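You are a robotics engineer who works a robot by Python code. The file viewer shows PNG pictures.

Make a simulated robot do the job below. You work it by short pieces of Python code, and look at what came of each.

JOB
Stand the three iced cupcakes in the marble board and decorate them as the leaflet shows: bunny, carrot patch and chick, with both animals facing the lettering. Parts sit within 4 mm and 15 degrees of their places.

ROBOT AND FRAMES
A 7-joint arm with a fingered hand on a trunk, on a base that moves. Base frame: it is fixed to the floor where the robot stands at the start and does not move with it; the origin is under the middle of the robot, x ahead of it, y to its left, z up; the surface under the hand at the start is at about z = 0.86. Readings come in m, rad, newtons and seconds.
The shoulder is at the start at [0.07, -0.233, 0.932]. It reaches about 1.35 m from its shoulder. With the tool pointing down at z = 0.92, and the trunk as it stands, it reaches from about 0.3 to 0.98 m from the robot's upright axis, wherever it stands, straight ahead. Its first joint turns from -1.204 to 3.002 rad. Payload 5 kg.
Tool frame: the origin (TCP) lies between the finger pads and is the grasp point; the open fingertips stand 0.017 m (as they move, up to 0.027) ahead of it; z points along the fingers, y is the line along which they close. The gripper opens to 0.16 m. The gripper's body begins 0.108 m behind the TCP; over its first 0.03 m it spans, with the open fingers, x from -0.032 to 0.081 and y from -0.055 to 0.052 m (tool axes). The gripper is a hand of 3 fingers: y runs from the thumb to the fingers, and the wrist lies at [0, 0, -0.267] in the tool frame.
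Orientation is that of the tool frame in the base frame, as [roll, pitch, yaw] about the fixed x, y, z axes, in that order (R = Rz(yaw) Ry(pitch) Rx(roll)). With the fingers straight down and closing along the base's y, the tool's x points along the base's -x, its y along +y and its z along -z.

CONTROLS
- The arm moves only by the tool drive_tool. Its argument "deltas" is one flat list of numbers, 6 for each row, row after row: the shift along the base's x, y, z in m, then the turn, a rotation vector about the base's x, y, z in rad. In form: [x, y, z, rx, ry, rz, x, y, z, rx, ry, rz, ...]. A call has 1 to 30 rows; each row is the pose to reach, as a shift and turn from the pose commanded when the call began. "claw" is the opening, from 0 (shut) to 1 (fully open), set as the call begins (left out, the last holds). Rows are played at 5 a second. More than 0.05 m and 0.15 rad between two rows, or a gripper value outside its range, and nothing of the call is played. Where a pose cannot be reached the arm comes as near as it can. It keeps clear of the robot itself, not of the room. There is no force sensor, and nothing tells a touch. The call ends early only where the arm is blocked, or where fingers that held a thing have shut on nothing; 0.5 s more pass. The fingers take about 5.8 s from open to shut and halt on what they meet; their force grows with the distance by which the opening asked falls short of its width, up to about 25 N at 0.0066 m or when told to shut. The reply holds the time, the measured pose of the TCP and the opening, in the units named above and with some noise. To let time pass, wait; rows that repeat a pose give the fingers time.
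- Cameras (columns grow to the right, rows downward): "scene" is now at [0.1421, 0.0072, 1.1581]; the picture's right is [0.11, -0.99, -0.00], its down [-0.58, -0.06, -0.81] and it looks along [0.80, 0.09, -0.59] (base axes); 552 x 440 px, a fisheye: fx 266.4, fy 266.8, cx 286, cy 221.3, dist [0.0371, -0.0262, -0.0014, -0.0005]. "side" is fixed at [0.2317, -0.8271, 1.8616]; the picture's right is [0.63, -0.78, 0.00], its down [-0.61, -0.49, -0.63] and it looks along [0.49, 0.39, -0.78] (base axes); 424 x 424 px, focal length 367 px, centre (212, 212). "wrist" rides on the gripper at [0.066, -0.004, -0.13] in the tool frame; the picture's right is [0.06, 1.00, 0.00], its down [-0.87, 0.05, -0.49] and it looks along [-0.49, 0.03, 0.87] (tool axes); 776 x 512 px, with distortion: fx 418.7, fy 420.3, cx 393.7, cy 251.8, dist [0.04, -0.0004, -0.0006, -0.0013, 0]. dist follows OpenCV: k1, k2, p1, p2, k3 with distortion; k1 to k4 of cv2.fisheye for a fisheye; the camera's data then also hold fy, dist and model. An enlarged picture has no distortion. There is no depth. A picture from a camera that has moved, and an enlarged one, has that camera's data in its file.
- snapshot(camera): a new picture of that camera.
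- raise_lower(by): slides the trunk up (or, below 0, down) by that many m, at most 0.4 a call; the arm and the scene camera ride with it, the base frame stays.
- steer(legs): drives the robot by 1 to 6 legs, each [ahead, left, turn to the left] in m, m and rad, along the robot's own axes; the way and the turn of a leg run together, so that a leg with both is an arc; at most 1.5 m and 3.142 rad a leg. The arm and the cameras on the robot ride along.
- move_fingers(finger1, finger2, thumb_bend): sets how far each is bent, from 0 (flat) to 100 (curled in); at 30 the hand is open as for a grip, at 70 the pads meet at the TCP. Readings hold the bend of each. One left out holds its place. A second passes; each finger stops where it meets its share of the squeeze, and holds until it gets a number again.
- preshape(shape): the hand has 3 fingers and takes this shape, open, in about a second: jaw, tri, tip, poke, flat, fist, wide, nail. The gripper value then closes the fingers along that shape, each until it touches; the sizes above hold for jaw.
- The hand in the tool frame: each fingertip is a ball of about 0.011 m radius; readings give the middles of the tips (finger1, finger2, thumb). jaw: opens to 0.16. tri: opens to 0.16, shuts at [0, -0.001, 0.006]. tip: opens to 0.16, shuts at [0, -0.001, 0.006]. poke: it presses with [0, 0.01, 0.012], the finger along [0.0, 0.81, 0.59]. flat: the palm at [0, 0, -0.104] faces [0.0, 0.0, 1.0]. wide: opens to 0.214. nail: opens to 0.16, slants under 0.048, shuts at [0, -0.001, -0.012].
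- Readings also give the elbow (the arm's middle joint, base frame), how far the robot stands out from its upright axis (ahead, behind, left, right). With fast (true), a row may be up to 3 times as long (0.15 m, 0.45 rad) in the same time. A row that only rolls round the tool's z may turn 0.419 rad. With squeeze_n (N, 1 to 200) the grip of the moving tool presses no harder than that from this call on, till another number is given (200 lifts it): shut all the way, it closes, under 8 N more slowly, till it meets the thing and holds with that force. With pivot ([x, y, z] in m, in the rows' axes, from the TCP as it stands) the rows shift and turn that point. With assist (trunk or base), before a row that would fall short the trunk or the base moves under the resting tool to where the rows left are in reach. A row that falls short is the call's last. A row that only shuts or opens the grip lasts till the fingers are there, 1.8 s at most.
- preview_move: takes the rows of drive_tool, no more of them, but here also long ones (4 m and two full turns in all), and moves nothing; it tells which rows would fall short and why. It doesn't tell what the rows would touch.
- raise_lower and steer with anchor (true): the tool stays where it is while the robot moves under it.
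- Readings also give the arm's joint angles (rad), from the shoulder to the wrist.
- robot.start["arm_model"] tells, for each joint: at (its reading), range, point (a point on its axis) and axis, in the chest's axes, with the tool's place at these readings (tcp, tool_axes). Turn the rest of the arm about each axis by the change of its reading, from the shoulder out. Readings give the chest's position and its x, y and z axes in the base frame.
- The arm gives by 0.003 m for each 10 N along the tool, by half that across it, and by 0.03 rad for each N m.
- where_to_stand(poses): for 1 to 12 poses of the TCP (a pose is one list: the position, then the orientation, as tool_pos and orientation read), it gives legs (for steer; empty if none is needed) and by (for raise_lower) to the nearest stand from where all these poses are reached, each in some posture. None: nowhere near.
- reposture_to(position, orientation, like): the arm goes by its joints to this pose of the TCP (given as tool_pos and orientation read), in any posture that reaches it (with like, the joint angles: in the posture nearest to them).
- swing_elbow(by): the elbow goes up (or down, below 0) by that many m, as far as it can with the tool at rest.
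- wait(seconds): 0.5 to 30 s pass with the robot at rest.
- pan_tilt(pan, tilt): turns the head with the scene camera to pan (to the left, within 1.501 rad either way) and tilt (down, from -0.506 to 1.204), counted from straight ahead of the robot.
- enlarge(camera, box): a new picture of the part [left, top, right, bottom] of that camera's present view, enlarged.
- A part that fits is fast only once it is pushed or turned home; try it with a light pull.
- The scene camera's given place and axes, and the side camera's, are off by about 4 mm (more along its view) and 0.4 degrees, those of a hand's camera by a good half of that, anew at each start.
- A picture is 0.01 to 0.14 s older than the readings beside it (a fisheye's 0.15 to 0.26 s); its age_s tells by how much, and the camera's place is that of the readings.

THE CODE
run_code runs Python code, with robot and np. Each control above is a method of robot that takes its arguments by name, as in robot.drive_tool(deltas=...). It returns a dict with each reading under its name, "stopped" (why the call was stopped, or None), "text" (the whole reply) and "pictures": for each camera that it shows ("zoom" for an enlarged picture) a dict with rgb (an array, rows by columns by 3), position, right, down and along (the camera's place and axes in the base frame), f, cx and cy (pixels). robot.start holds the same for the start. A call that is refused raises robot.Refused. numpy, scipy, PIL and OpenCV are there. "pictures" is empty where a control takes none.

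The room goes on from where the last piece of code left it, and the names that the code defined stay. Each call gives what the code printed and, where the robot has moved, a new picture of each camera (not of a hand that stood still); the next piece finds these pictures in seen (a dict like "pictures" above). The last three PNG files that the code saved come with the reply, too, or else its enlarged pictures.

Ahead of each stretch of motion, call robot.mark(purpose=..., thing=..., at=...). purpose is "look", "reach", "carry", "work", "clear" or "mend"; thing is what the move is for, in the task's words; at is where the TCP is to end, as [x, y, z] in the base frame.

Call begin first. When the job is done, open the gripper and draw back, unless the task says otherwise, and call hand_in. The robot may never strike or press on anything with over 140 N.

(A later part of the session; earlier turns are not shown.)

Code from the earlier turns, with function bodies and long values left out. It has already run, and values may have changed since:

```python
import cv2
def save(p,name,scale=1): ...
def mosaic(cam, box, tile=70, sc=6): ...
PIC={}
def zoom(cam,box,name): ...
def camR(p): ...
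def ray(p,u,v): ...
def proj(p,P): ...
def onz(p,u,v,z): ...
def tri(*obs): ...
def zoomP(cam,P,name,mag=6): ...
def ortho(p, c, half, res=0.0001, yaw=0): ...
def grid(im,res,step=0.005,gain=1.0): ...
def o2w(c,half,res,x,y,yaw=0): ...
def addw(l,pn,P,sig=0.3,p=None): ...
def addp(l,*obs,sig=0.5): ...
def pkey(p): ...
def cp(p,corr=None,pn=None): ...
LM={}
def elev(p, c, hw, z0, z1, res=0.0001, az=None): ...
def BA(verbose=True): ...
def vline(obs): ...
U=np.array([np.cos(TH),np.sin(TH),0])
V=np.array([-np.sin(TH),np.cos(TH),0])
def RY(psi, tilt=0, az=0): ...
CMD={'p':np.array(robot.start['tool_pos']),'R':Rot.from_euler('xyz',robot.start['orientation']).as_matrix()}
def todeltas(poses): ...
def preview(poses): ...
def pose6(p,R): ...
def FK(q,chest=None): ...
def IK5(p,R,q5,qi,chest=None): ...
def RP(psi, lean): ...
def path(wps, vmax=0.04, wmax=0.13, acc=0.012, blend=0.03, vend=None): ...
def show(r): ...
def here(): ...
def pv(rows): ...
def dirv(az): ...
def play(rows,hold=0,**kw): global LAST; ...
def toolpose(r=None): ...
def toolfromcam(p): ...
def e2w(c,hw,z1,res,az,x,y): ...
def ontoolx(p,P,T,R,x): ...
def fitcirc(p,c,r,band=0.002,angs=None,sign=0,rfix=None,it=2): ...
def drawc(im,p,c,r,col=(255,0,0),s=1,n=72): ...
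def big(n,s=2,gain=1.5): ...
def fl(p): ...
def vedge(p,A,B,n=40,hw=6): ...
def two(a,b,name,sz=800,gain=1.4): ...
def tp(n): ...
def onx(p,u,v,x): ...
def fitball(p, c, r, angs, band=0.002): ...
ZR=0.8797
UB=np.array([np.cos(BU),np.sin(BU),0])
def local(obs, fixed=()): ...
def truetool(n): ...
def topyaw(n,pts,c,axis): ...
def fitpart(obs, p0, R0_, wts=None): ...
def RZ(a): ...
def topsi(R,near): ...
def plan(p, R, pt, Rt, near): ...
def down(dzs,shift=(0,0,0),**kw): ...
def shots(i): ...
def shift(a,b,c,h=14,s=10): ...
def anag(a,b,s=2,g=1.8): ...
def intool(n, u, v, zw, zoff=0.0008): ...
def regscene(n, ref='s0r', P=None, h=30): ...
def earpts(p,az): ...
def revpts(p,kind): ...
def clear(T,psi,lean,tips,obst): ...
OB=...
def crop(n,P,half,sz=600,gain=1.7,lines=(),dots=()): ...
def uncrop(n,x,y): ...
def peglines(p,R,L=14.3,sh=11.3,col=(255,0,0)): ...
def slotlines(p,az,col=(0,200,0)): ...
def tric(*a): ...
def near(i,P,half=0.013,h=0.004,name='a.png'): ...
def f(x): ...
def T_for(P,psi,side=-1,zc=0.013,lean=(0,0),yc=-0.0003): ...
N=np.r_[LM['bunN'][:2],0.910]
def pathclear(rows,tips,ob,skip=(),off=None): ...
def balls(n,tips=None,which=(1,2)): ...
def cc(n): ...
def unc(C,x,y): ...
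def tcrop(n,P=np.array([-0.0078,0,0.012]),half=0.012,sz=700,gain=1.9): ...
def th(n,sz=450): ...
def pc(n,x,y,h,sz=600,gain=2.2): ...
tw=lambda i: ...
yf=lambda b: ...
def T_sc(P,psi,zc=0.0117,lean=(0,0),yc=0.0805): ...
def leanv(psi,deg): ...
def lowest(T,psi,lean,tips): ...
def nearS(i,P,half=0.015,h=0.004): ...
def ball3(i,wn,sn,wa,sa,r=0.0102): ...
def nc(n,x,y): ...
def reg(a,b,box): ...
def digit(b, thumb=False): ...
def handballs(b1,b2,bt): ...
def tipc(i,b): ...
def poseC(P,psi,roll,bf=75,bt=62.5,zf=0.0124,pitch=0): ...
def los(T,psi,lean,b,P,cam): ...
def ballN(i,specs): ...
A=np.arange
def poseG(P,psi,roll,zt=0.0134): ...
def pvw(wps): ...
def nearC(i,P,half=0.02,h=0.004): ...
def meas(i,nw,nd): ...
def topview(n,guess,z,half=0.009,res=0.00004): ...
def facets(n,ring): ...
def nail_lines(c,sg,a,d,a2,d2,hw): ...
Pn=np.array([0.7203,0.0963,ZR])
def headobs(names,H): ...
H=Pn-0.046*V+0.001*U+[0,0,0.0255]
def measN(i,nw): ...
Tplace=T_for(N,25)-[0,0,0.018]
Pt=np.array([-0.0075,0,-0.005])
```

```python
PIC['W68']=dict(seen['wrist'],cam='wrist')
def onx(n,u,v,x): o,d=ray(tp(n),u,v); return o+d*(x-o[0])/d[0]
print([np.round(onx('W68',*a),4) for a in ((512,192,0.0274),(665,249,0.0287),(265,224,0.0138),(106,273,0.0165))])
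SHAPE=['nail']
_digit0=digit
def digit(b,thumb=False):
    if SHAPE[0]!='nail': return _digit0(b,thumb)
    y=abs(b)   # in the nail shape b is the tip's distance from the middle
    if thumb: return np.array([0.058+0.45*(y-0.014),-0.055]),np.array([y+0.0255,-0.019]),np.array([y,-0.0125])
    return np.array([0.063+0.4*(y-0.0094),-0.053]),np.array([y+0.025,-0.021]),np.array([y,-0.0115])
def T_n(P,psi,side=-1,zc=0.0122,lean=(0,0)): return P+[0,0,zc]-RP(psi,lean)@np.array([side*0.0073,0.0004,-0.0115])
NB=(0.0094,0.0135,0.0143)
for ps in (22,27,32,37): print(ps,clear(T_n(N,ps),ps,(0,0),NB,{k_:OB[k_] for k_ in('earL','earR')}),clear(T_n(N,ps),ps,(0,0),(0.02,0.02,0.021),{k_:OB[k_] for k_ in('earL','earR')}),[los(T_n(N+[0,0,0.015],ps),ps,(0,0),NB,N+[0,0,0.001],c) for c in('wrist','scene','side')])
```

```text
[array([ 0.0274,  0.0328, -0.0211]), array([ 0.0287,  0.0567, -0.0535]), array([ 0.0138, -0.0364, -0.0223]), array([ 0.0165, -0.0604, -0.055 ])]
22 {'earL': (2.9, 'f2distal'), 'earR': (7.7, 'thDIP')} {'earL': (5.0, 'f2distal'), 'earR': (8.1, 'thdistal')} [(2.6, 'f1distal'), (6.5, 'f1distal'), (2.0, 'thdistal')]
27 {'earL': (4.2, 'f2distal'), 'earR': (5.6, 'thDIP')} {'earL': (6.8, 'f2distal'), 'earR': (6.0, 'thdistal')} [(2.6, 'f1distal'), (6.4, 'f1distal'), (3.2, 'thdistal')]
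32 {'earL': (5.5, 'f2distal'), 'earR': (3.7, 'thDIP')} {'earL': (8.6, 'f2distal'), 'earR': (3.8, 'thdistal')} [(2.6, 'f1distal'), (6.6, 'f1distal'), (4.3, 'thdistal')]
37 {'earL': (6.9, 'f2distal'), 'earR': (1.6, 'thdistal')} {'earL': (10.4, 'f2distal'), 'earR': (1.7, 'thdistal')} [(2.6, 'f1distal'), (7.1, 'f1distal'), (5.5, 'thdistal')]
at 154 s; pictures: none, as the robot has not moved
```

```python
N=np.array([0.8338,0.0653,0.910])
Tp=T_n(N,29)-np.array([0.0003,0.0015,0.001])
p0=CMD['p'].copy()
rows=path([(p0+[0,0,0.045],-72,(0,0)),(np.r_[0.765,0.08,0.943],-10,(0,0)),(Tp+[0,0,0.03]-0.025*UB,29,(0,0)),(Tp+[0,0,0.018],29,(0,0))],blend=[0.012,0.03,0.012],wmax=0.14)
OBn={k_:v for k_,v in OB.items() if k_!='nose'}
c=pathclear(rows,NB,OBn); print(len(rows),c); assert pv(rows) and min(v[0] for v in c.values())>3
robot.mark(purpose='carry',thing='bunny nose',at=fl(Tp))
play(rows)
def nearN(i,P,half=0.016,h=0.008):
    zoom('wrist',[300,170,490,330],'w%s'%i); zoomP('scene',P+[0,0,0.015],'s%s'%i,12); zoomP('side',P+[0,0,0.02],'d%s'%i,14)
    save(np.vstack([np.hstack([crop(c+str(i),P+[0,0,hh],hf) for c in'wsd']) for hf,hh in((0.04,0.015),(half,h))]),'a.png')
nearN(69,N,0.02,0.012)
```

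```text
18 {'plunger': (24.5, 'thPIP', 0), 'car1': (8.1, 'f1distal', 0), 'chick': (21.4, 'f2nail', 0), 'rack': (9.6, 'f2nail', 0), 'earR': (6.4, 'thdistal', 17), 'earL': (5.2, 'f2distal', 17), 'bunny': (17.0, 'f2nail', 17)}
18 rows: every row is in reach
t 157.9 stopped None pos [0.8268, 0.0629, 0.9288] err mm [-0.5  3.   1.1] rot deg [ 0.06 -0.03 -0.15] w 0.0016
  tips [[0.0149, 0.0087, -0.0132], [-0.015, 0.0135, -0.0107], [-0.0002, -0.0143, -0.013]] bend [76.0, 73.0, 60.0] q [2.417, 0.024, -2.29, 1.374, -1.086, 0.949, 0.766] elbow [0.4614, -0.2172, 1.3373] chest [0.0036, -0.0015, 0.9308]
  !! joints allow a turn about the tool's z of [2.443, -4.014]
at 158 s; pictures: scene, wrist, side, a.png
```

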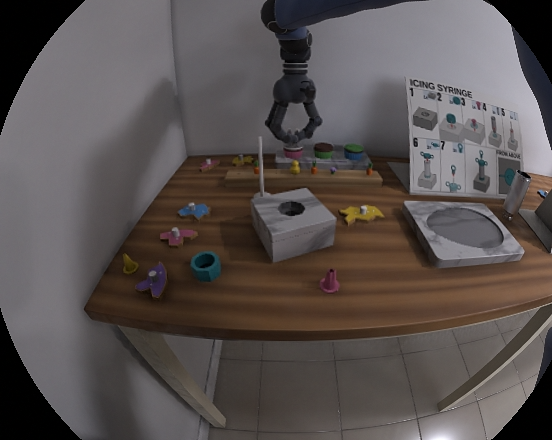

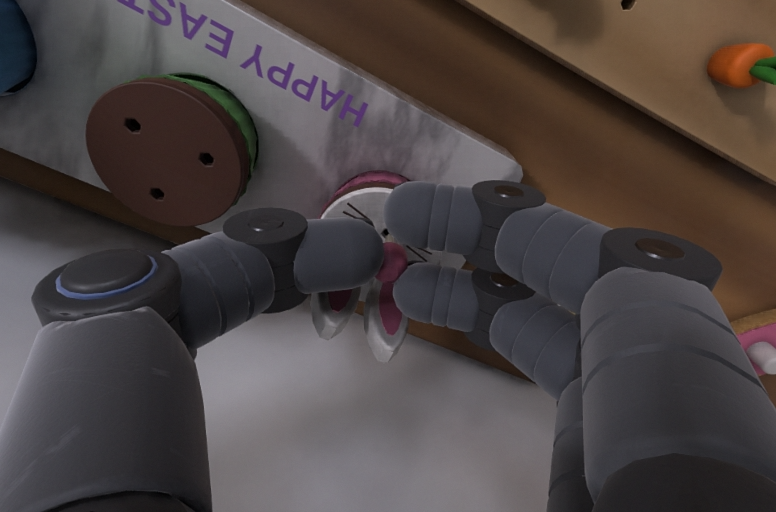

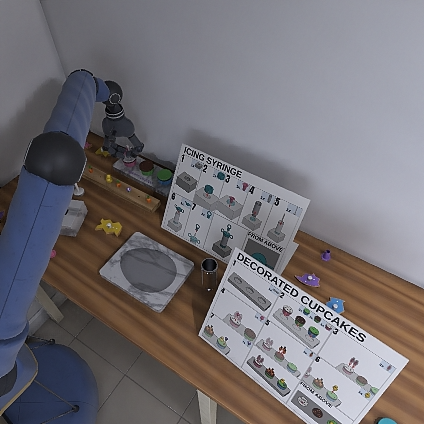

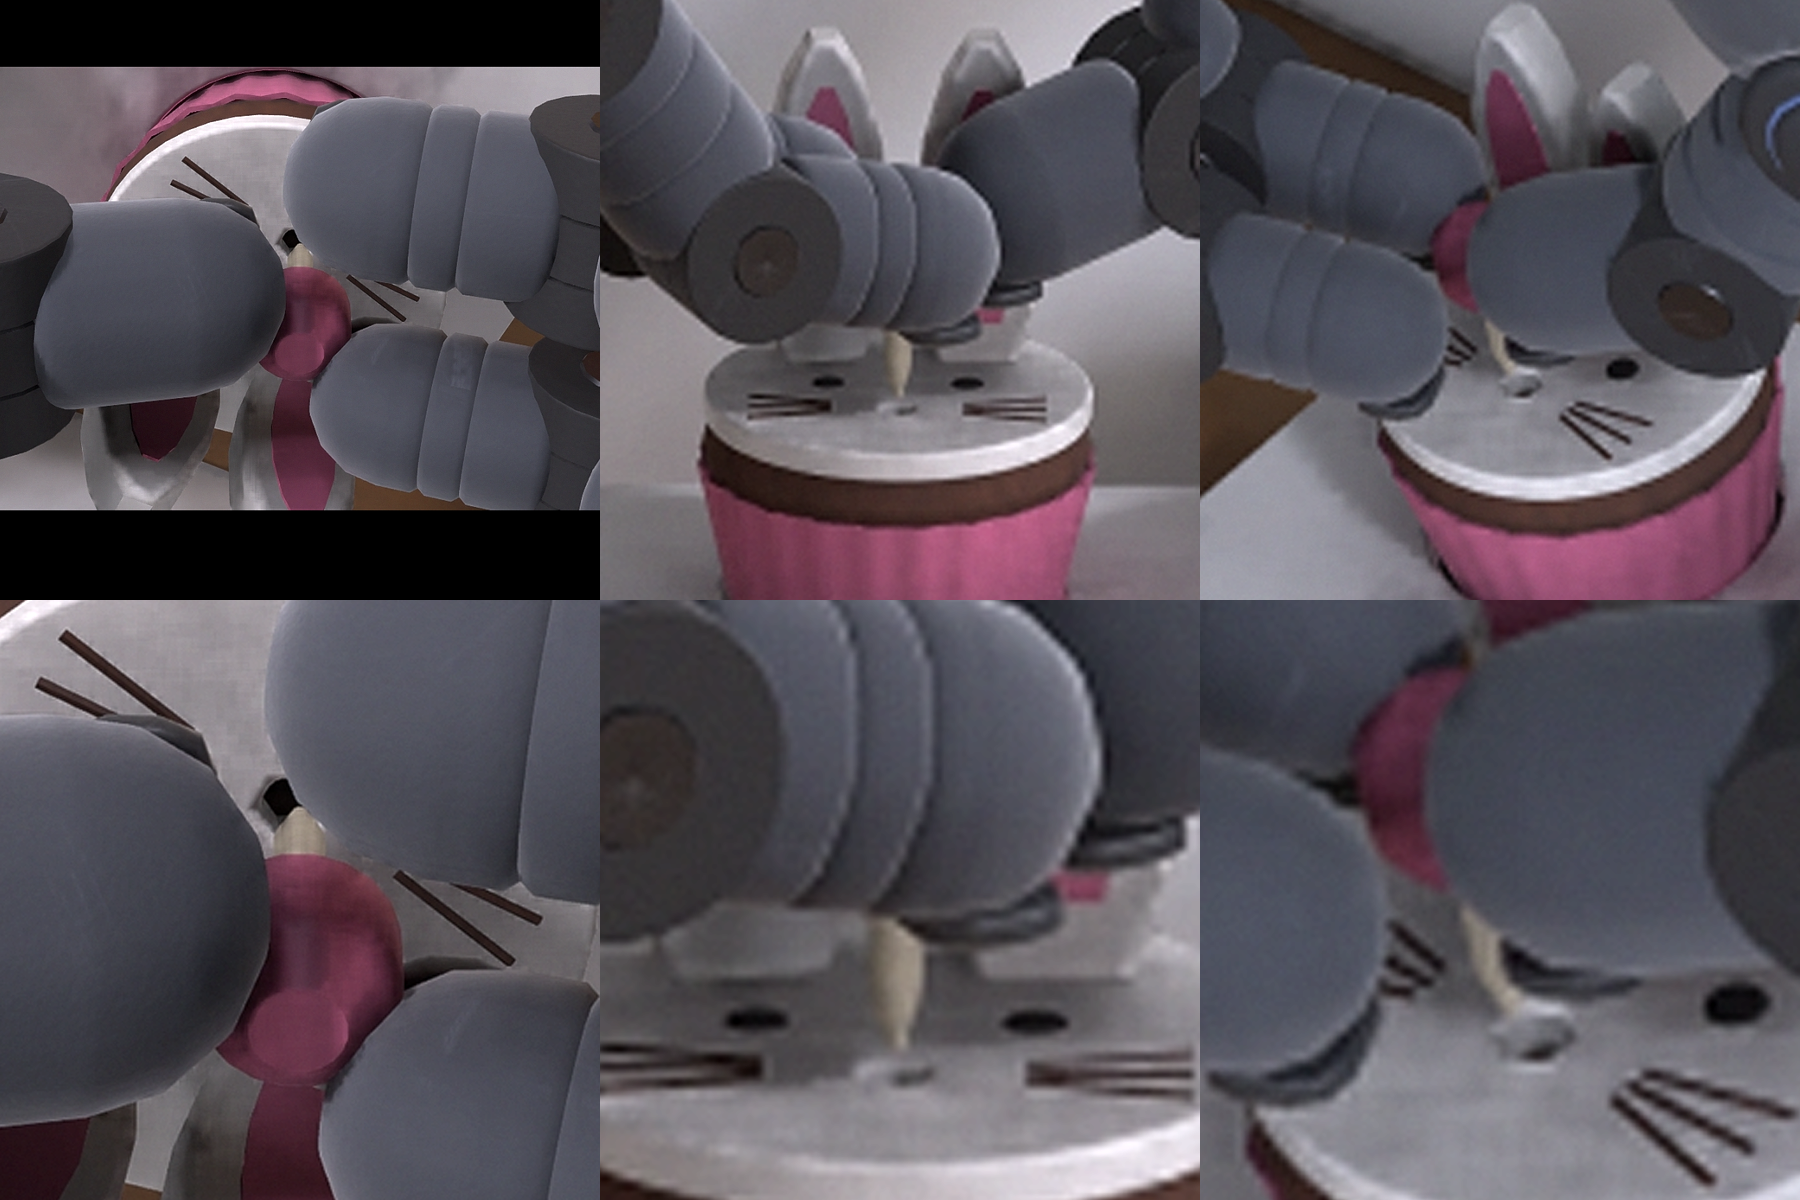

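```python
def pegfit(i,hole,tip,axis):
    obs=[('hole',)+uncrop(c+str(i),*xy) for c,xy in hole.items()]+[('tip',)+uncrop(c+str(i),*xy) for c,xy in tip.items()]
    X=local(obs); print('hole',X['hole'],'tip-hole mm',np.round((X['tip']-X['hole'])*1e3,2))
    Ns=[]
    for c,(a,b) in axis.items():
        n=c+str(i); d1=ray(cp(n),*uncrop(n,*a)[1:])[1]; d2=ray(cp(n),*uncrop(n,*b)[1:])[1]; m=np.cross(d1,d2); Ns.append(m/np.linalg.norm(m)*np.hypot(a[0]-b[0],a[1]-b[1]))
    Ns=np.array(Ns); s=np.linalg.lstsq(Ns[:,:2],-Ns[:,2],rcond=None)[0]; print('part lean deg',np.round(np.degrees(np.arctan(s)),1),'res px',np.round(Ns@np.r_[s,1],1))
    X['lean']=np.degrees(np.arctan(s)); return X
X=pegfit(69,dict(w=(284,802),s=(895,1073),d=(1532,1035)),dict(w=(302,809),s=(900,1048),d=(1512,1012)),dict(w=((302,809),(298,1033)),s=((900,1048),(895,935)),d=((1512,1012),(1475,925))))
n,u,v=uncrop('w69',298,1033); top=onz(cp(n),u,v,X['tip'][2]+0.0273); print('top-tip',(top-X['tip'])*1e3)
save(np.vstack([np.hstack([crop(c+'69',X['hole']+[0,0,0.003],0.008,600,2) for c in 'wsd']),np.hstack([tcrop(n,np.array([-0.0075,0,-0.003]),0.014,600,2.5) for n in('w67','w68','w69')])]),'a.png')
```

```text
res mm [0.13 0.47 0.17 0.12 0.45 0.2 ]
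hole [0.8332 0.0642 0.9111] tip-hole mm [-1.19  0.48  2.38]
part lean deg [-3.4 -0.5] res px [-5.7  6.9  7. ]
top-tip [ 0.8488  0.5851 27.3   ]
at 158 s; pictures: a.png
```

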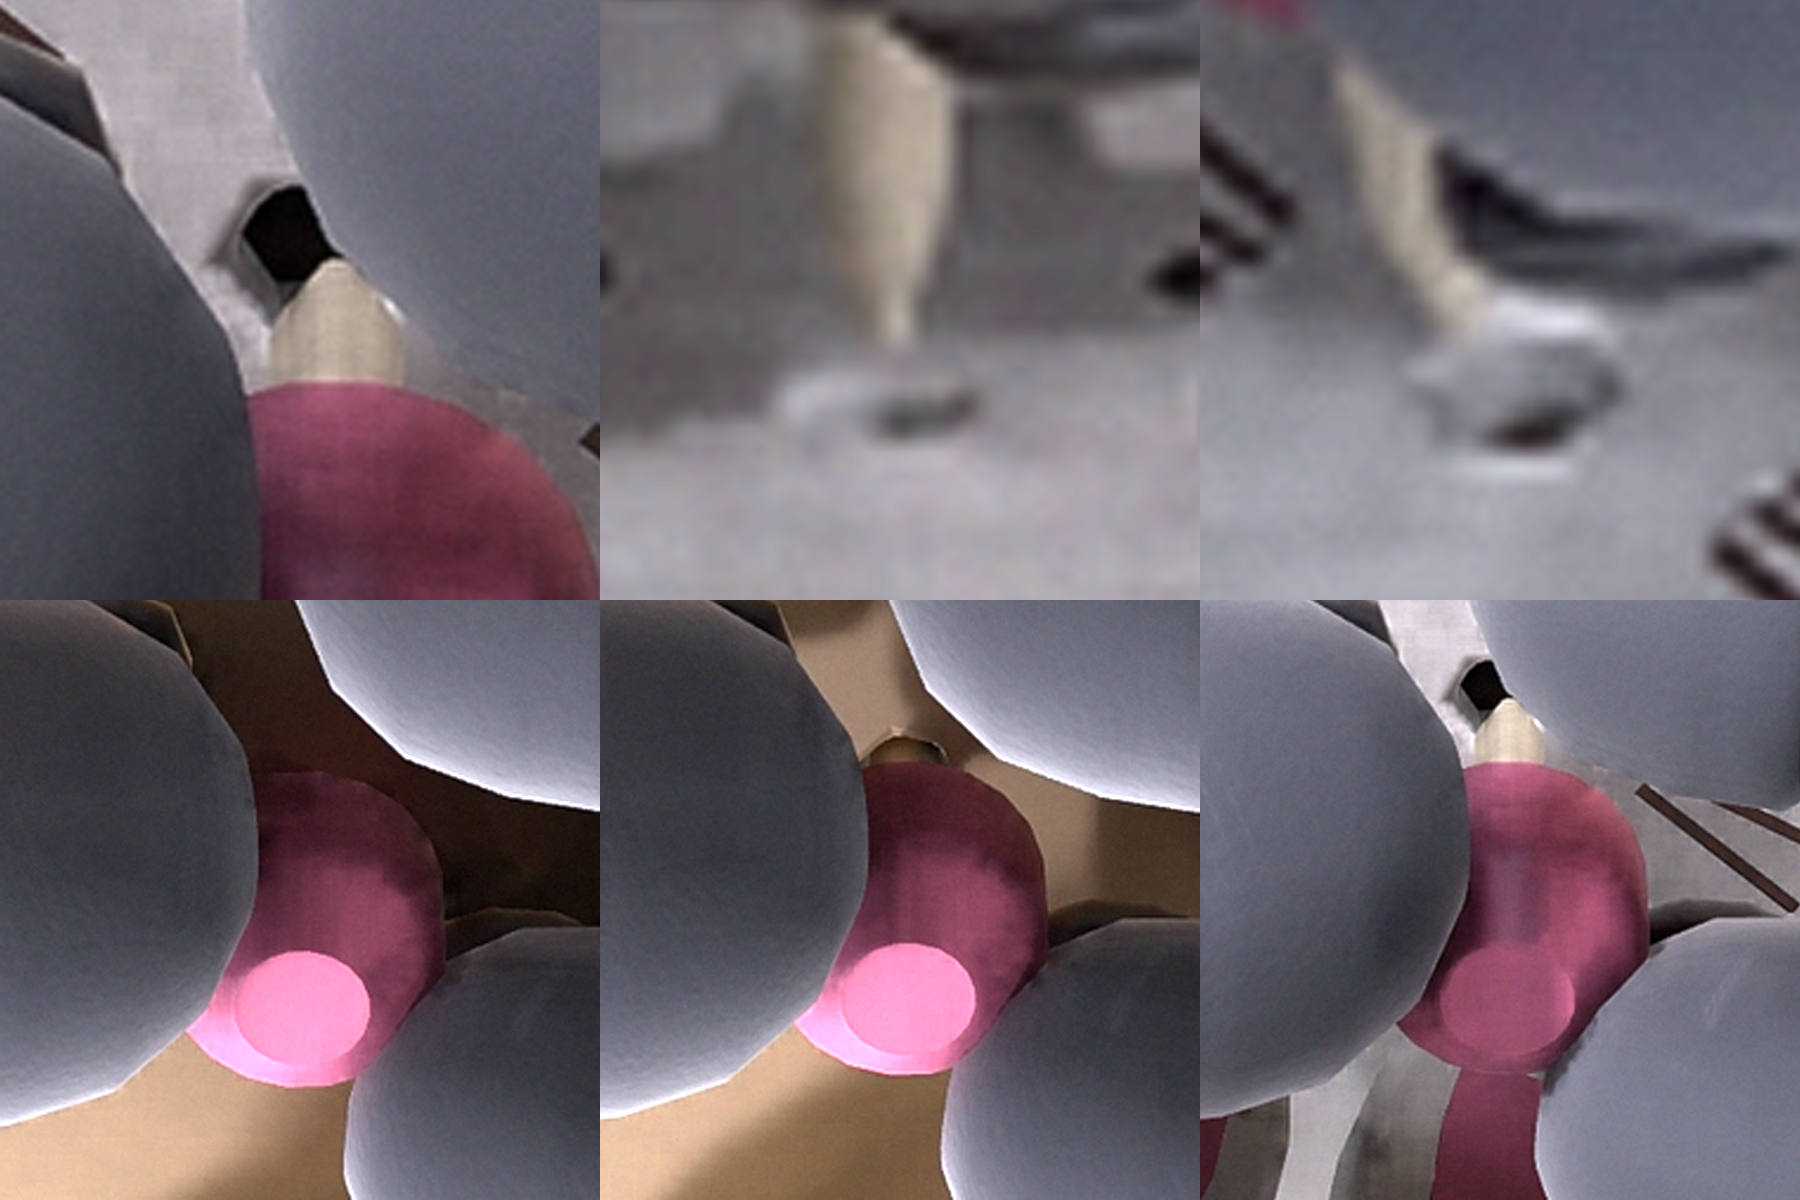

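```python
[crop(c+'69',X['hole']+[0,0,0.003],0.008,600,2) for c in 'wsd']
X2=pegfit(69,dict(w=(311,254),s=(885,403),d=(1518,388)),dict(w=(337,273),s=(895,338),d=(1463,316)),dict(w=((337,273),(338,380)),s=((895,338),(885,100))))
```

```text
res mm [0.03 0.32 0.22 0.02 0.32 0.28]
hole [0.8332 0.0645 0.911 ] tip-hole mm [-1.01  0.16  2.58]
part lean deg [4.6 3.7] res px [-0.  0.]
at 158 s; pictures: none, as the robot has not moved
```

```python
N=np.array([0.8333,0.0647,0.9105])
down((0.7,3,6.5,9.5,11),shift=(0.0011,-0.0002,0))
nearN(70,N,0.016,0.006)
```

```text
t 159.3 stopped None pos [0.8277, 0.0612, 0.9173] err mm [-0.7  1.5  0.6] rot deg [ 0.06 -0.03 -0.15] w 0.0018
  tips [[0.0149, 0.0087, -0.0132], [-0.015, 0.0135, -0.0107], [-0.0002, -0.0143, -0.013]] bend [76.0, 73.0, 61.0] q [2.405, 0.031, -2.283, 1.384, -1.08, 0.93, 0.777] elbow [0.4671, -0.2208, 1.3318] chest [0.0038, -0.0015, 0.9308]
  !! joints allow a turn about the tool's z of [2.269, -4.014]
at 159 s; pictures: scene, wrist, side, a.png
```

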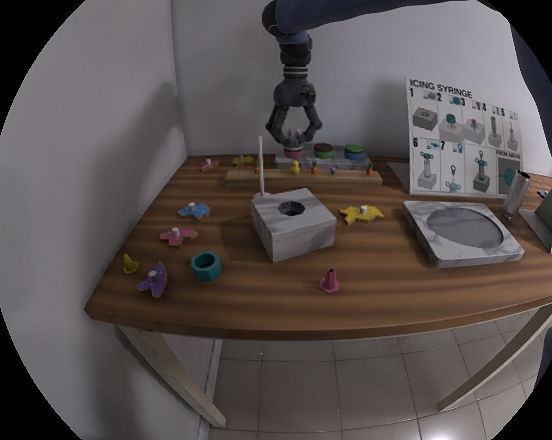

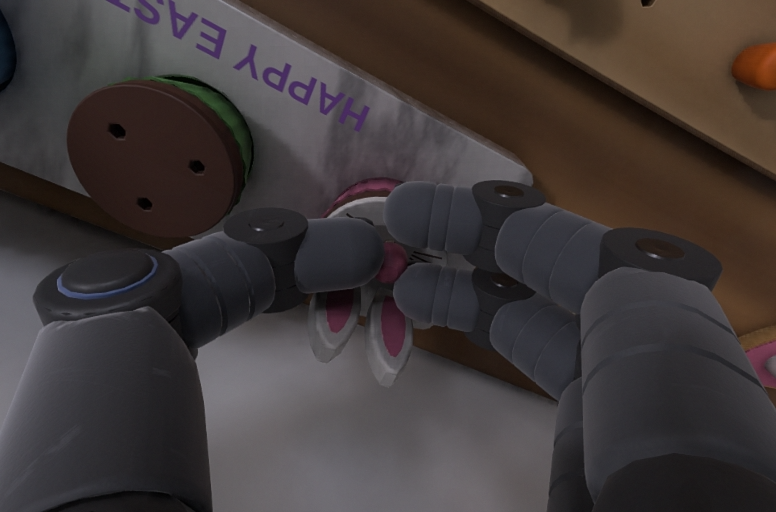

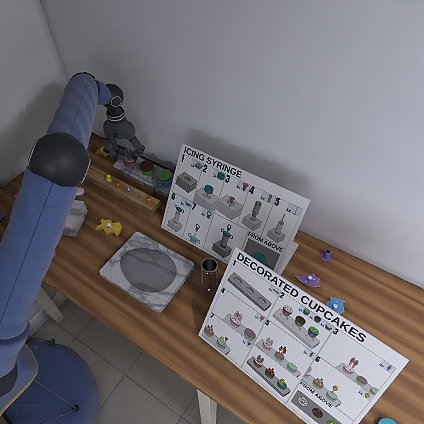

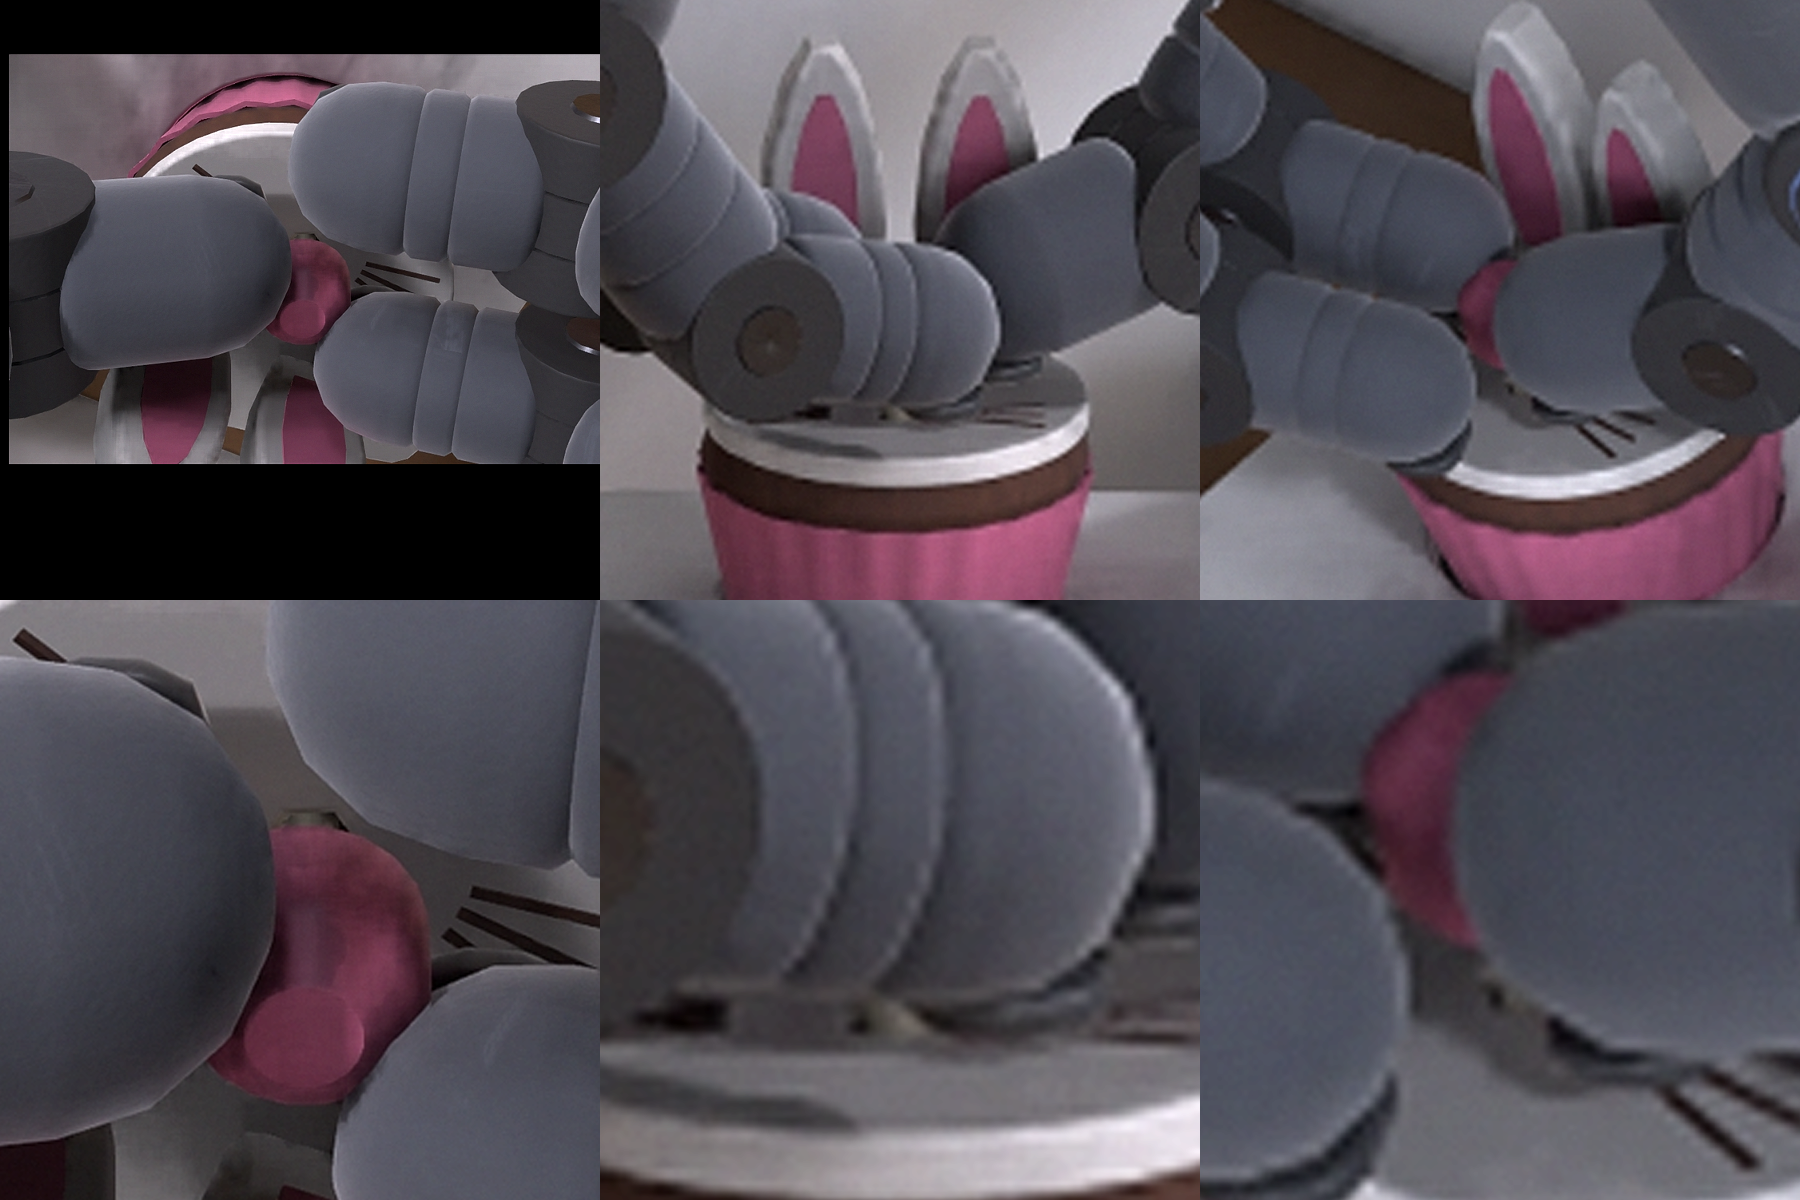

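```python
down((2.5,5.5,7.2,7.7))
zoom('wrist',[300,170,490,330],'w71a'); zoomP('side',N+[0,0,0.02],'d71a',14)
robot.mark(purpose='clear',thing='bunny nose',at=fl(CMD['p']+[-0.01,0,0.04]))
down((0,),claw=0.12)
nearN(71,N,0.02,0.006)
```

```text
t 160.4 stopped None pos [0.8275, 0.0615, 0.9116] err mm [-0.9  1.8  2.6] rot deg [ 0.09 -0.08 -0.15] w 0.0018
  tips [[0.0149, 0.0087, -0.0132], [-0.015, 0.0135, -0.0107], [-0.0002, -0.0143, -0.013]] bend [76.0, 73.0, 61.0] q [2.396, 0.035, -2.279, 1.391, -1.079, 0.916, 0.782] elbow [0.4668, -0.2259, 1.3269] chest [0.0038, -0.0015, 0.9308]
  !! joints allow a turn about the tool's z of [2.269, -4.014]
t 161.6 stopped None pos [0.8275, 0.0614, 0.9117] err mm [-0.9  1.7  2.7] rot deg [ 0.09 -0.08 -0.15] w 0.0178
  tips [[0.0143, 0.0189, -0.0128], [-0.0144, 0.0197, -0.0112], [0.0, -0.0221, -0.0123]] bend [71.0, 71.0, 56.0] q [2.396, 0.035, -2.279, 1.391, -1.079, 0.918, 0.782] elbow [0.4668, -0.2259, 1.3269] chest [0.0038, -0.0015, 0.9308]
  !! joints allow a turn about the tool's z of [2.269, -4.014]
at 162 s; pictures: scene, wrist, side, a.png
```

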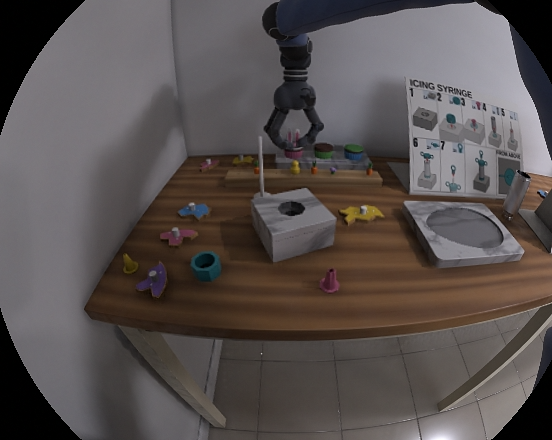

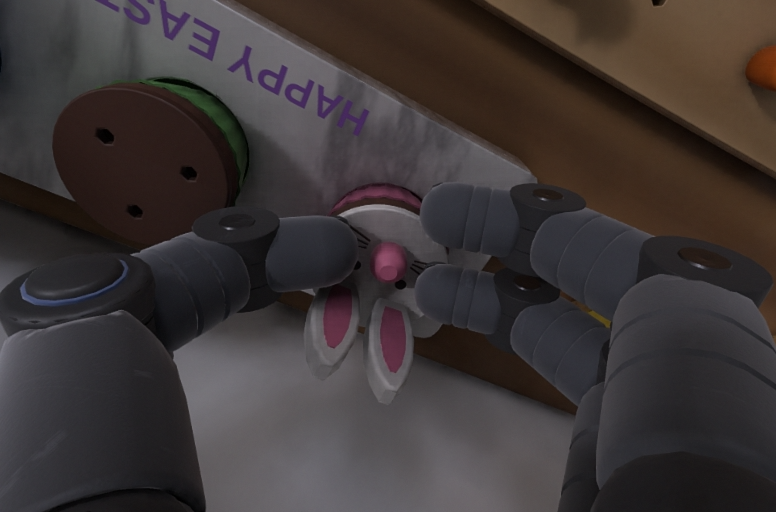

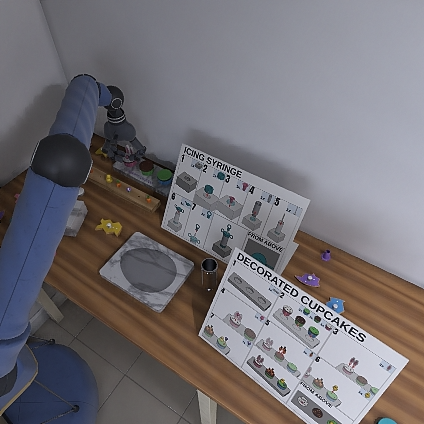

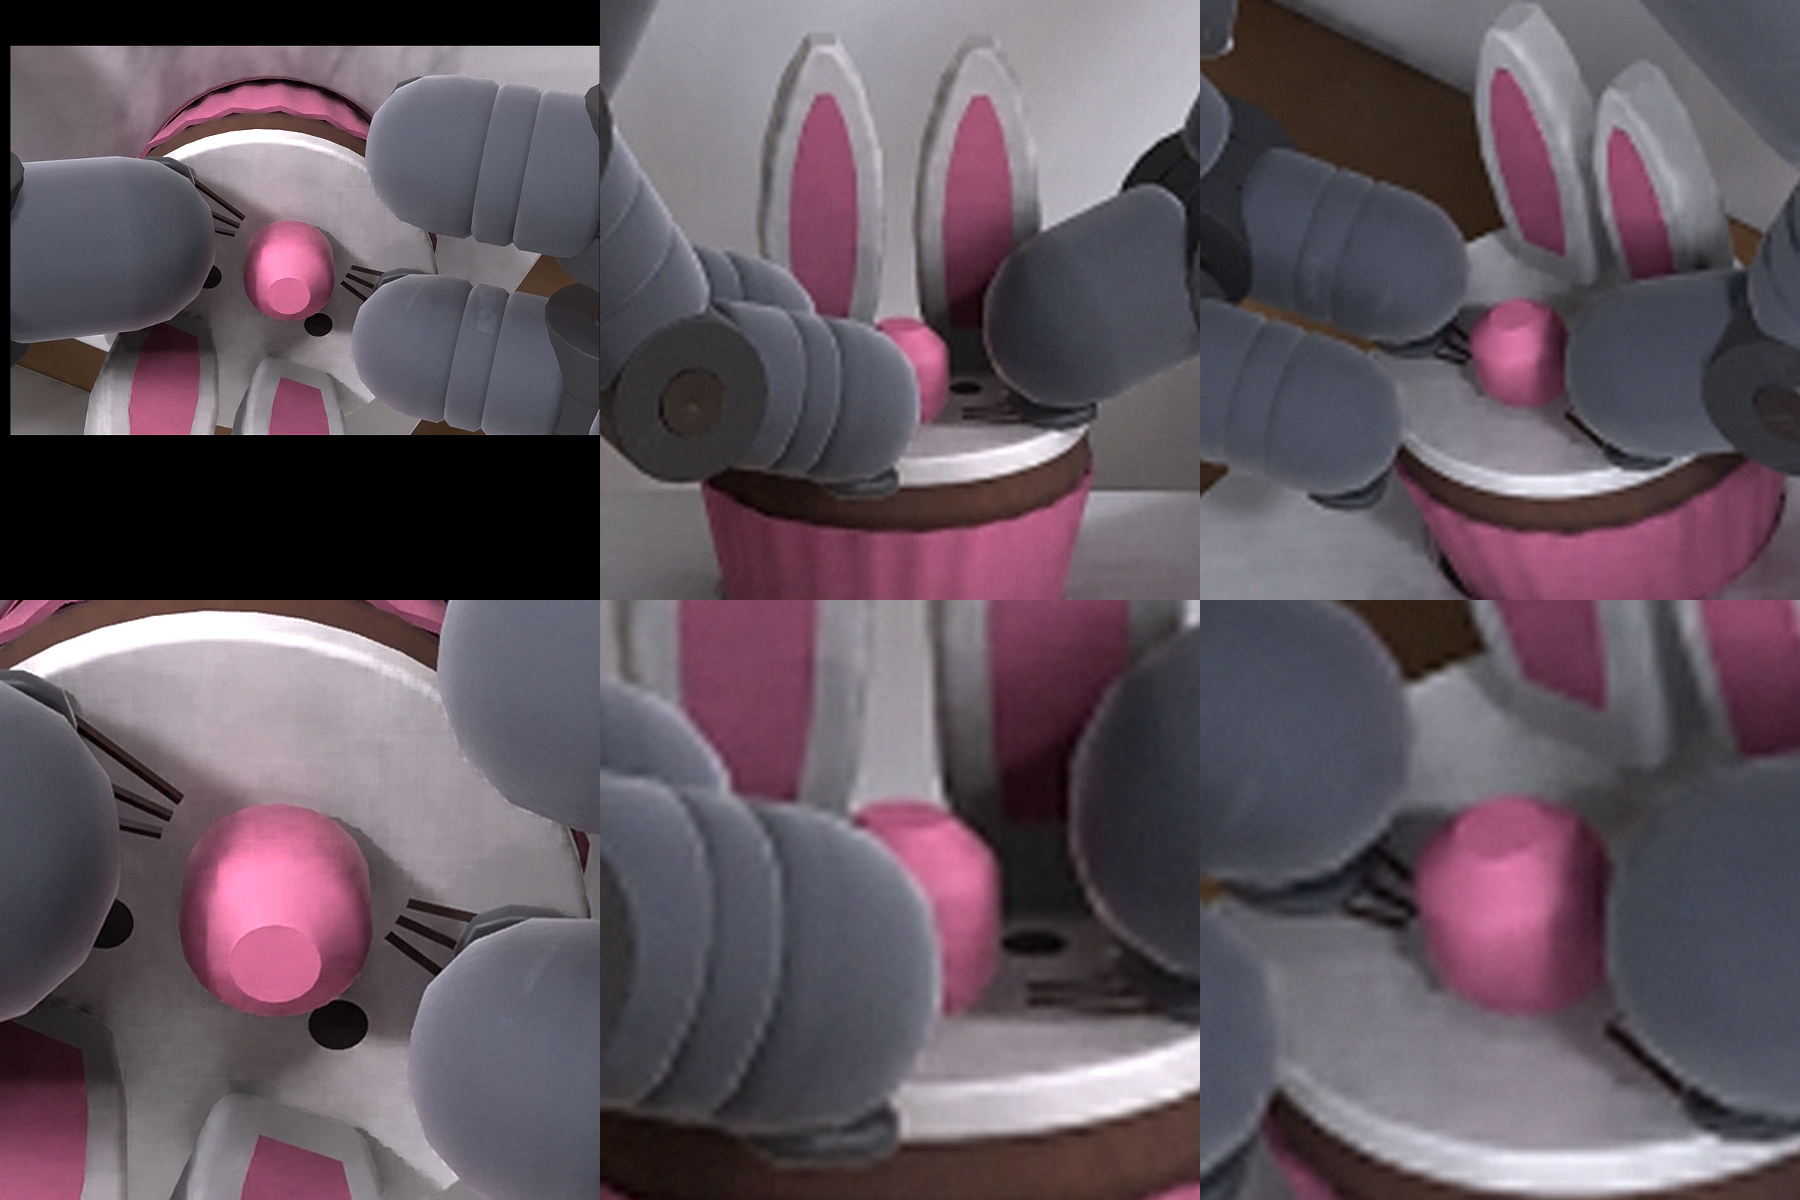

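```python
NH=np.array([0.7205,0.0968,ZR]); hd=np.radians(6.8); UR=np.array([np.cos(hd),np.sin(hd),0]); VR=np.array([-np.sin(hd),np.cos(hd),0])
RK={k_:NH+VR*0.04605*j for k_,j in dict(car1=1,chick=-1,car2=-2,flower=-3,earR=-4,car3=-5).items()}
ims=[[],[]]
for k_ in ('car1','chick','car2','flower','car3'):
    zoomP('scene',RK[k_]+[0,0,0.016],'s72'+k_,12); zoomP('side',RK[k_]+[0,0,0.016],'d72'+k_,14)
    for j,c in enumerate('sd'): ims[j].append(crop(c+'72'+k_,RK[k_]+[0,0,0.016],0.022,360,lines=[(RK[k_],RK[k_]+[0,0,0.033],(0,255,255))],dots=[(RK[k_]+[0,0,0.018],(255,0,0))]))
print([n for n in PIC if PIC[n]['cam']=='side'][:20])
zoom('side',[283,385,350,424],'leafTop'); zoom('side',[200,250,410,424],'leafAll')
f_=lambda n:cv2.resize(np.clip(PIC[n]['rgb']*1.15,0,255).astype(np.uint8),(900,900),interpolation=cv2.INTER_CUBIC)
save(np.vstack([np.hstack(ims[0]),np.hstack(ims[1]),np.hstack([f_('leafTop'),f_('leafAll')])]),'a.png')
```

```text
['d0brown', 'd0bun', 'd0grn', 'd0hL', 'd0hM', 'd0hR', 'side_mo', 'd0corner', 'd4', 'd5', 'd6bun', 'd9', 'd10', 'd14', 'd15', 'd16', 'd16B', 'd17', 'd17b', 'd19']
at 162 s; pictures: a.png
```

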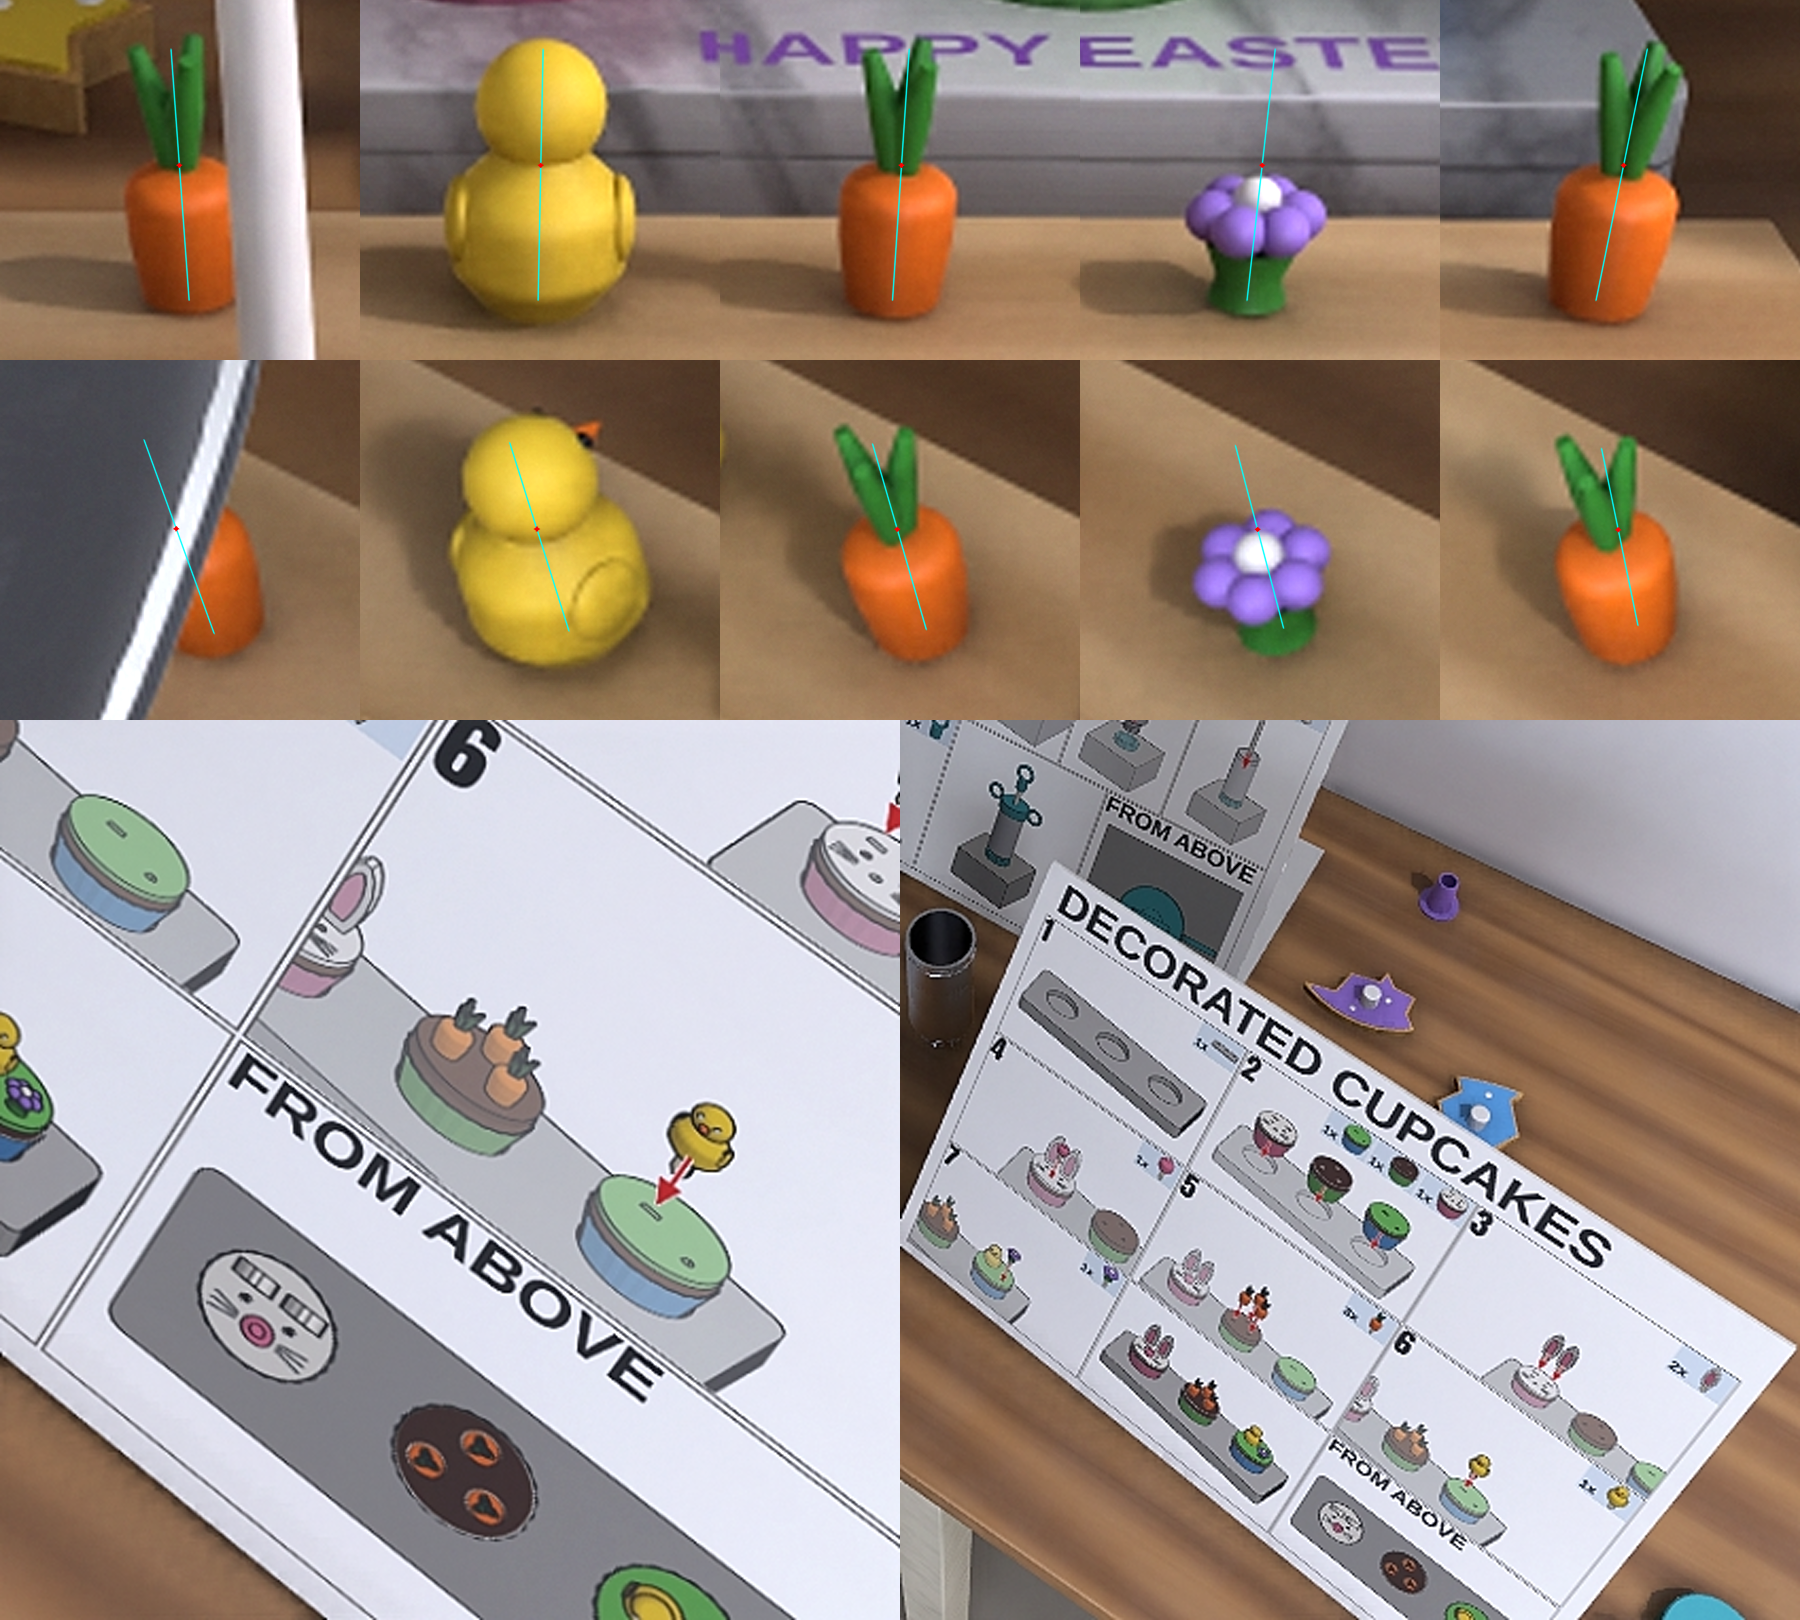

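```python
hd=np.radians(6.5); UR=np.array([np.cos(hd),np.sin(hd),0]); VR=np.array([-np.sin(hd),np.cos(hd),0]); NH=np.array([0.7203,0.0968,ZR])
RK={k_:NH+VR*0.04605*j for k_,j in dict(car1=1,chick=-1,car2=-2,flower=-3,earR=-4,car3=-5).items()}
for k_,kind in (('car1','car'),('chick','chick'),('car2','car'),('flower','flower'),('car3','car')): OB[k_]=revpts(RK[k_],kind)
OB['nose']=revpts(N,'nose')
g=np.mgrid[-0.0245:0.0246:0.0035,-0.26:0.12:0.0035].reshape(2,-1).T; OB['rack']=NH+g[:,:1]*UR+g[:,1:]*VR
OB['brown']=revpts(np.r_[LM['holeM'][:2],0.91],'cake'); OB['green']=revpts(np.r_[LM['holeR'][:2],0.91],'cake')
OFFD=np.array([-0.0002,0.0016,0.0016])
NO=(0.019,0.0197,0.022)
Tc=T_n(RK['car1'],-30,zc=0.0137)-OFFD; p0=CMD['p'].copy()
rows=path([(p0+[0,0,0.03]-0.002*UB,29,(0,0)),(np.r_[0.775,0.11,0.95],-12,(0,0)),(Tc+[0,0,0.055],-30,(0,0)),(Tc+[0,0,0.005],-30,(0,0))],blend=[0.012,0.03,0.018],wmax=0.14)
c=pathclear(rows,NO,OB); print(len(rows),c); assert pv(rows) and min(v[0] for k_,v in c.items() if k_!='bunny')>3
robot.mark(purpose='reach',thing='carrot',at=fl(Tc))
play(rows)
nearN(73,RK['car1'],0.02,0.016)
```

```text
12 {'earR': (5.1, 'thdistal', 0), 'bunny': (1.6, 'f2nail', 0), 'earL': (6.9, 'f2distal', 0), 'nose': (4.9, 'f2distal', 0), 'brown': (11.2, 'thDIP', 0), 'car1': (4.1, 'f2distal', 11), 'rack': (4.8, 'f1nail', 11)}
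12 rows: every row is in reach
t 164.4 stopped None pos [0.7081, 0.1444, 0.8877] err mm [-0.7  0.1  2.4] rot deg [ 0.   -0.07 -0.11] w 0.0181
  tips [[0.0143, 0.0189, -0.0128], [-0.0144, 0.0197, -0.0112], [0.0, -0.0221, -0.0123]] bend [71.0, 71.0, 56.0] q [2.356, 0.066, -2.002, 1.613, -1.168, 0.761, 2.059] elbow [0.48, -0.2342, 1.3176] chest [0.0036, -0.0013, 0.9313]
  !! joints allow a turn about the tool's z of [1.047, -5.411]
at 164 s; pictures: scene, wrist, side, a.png
```

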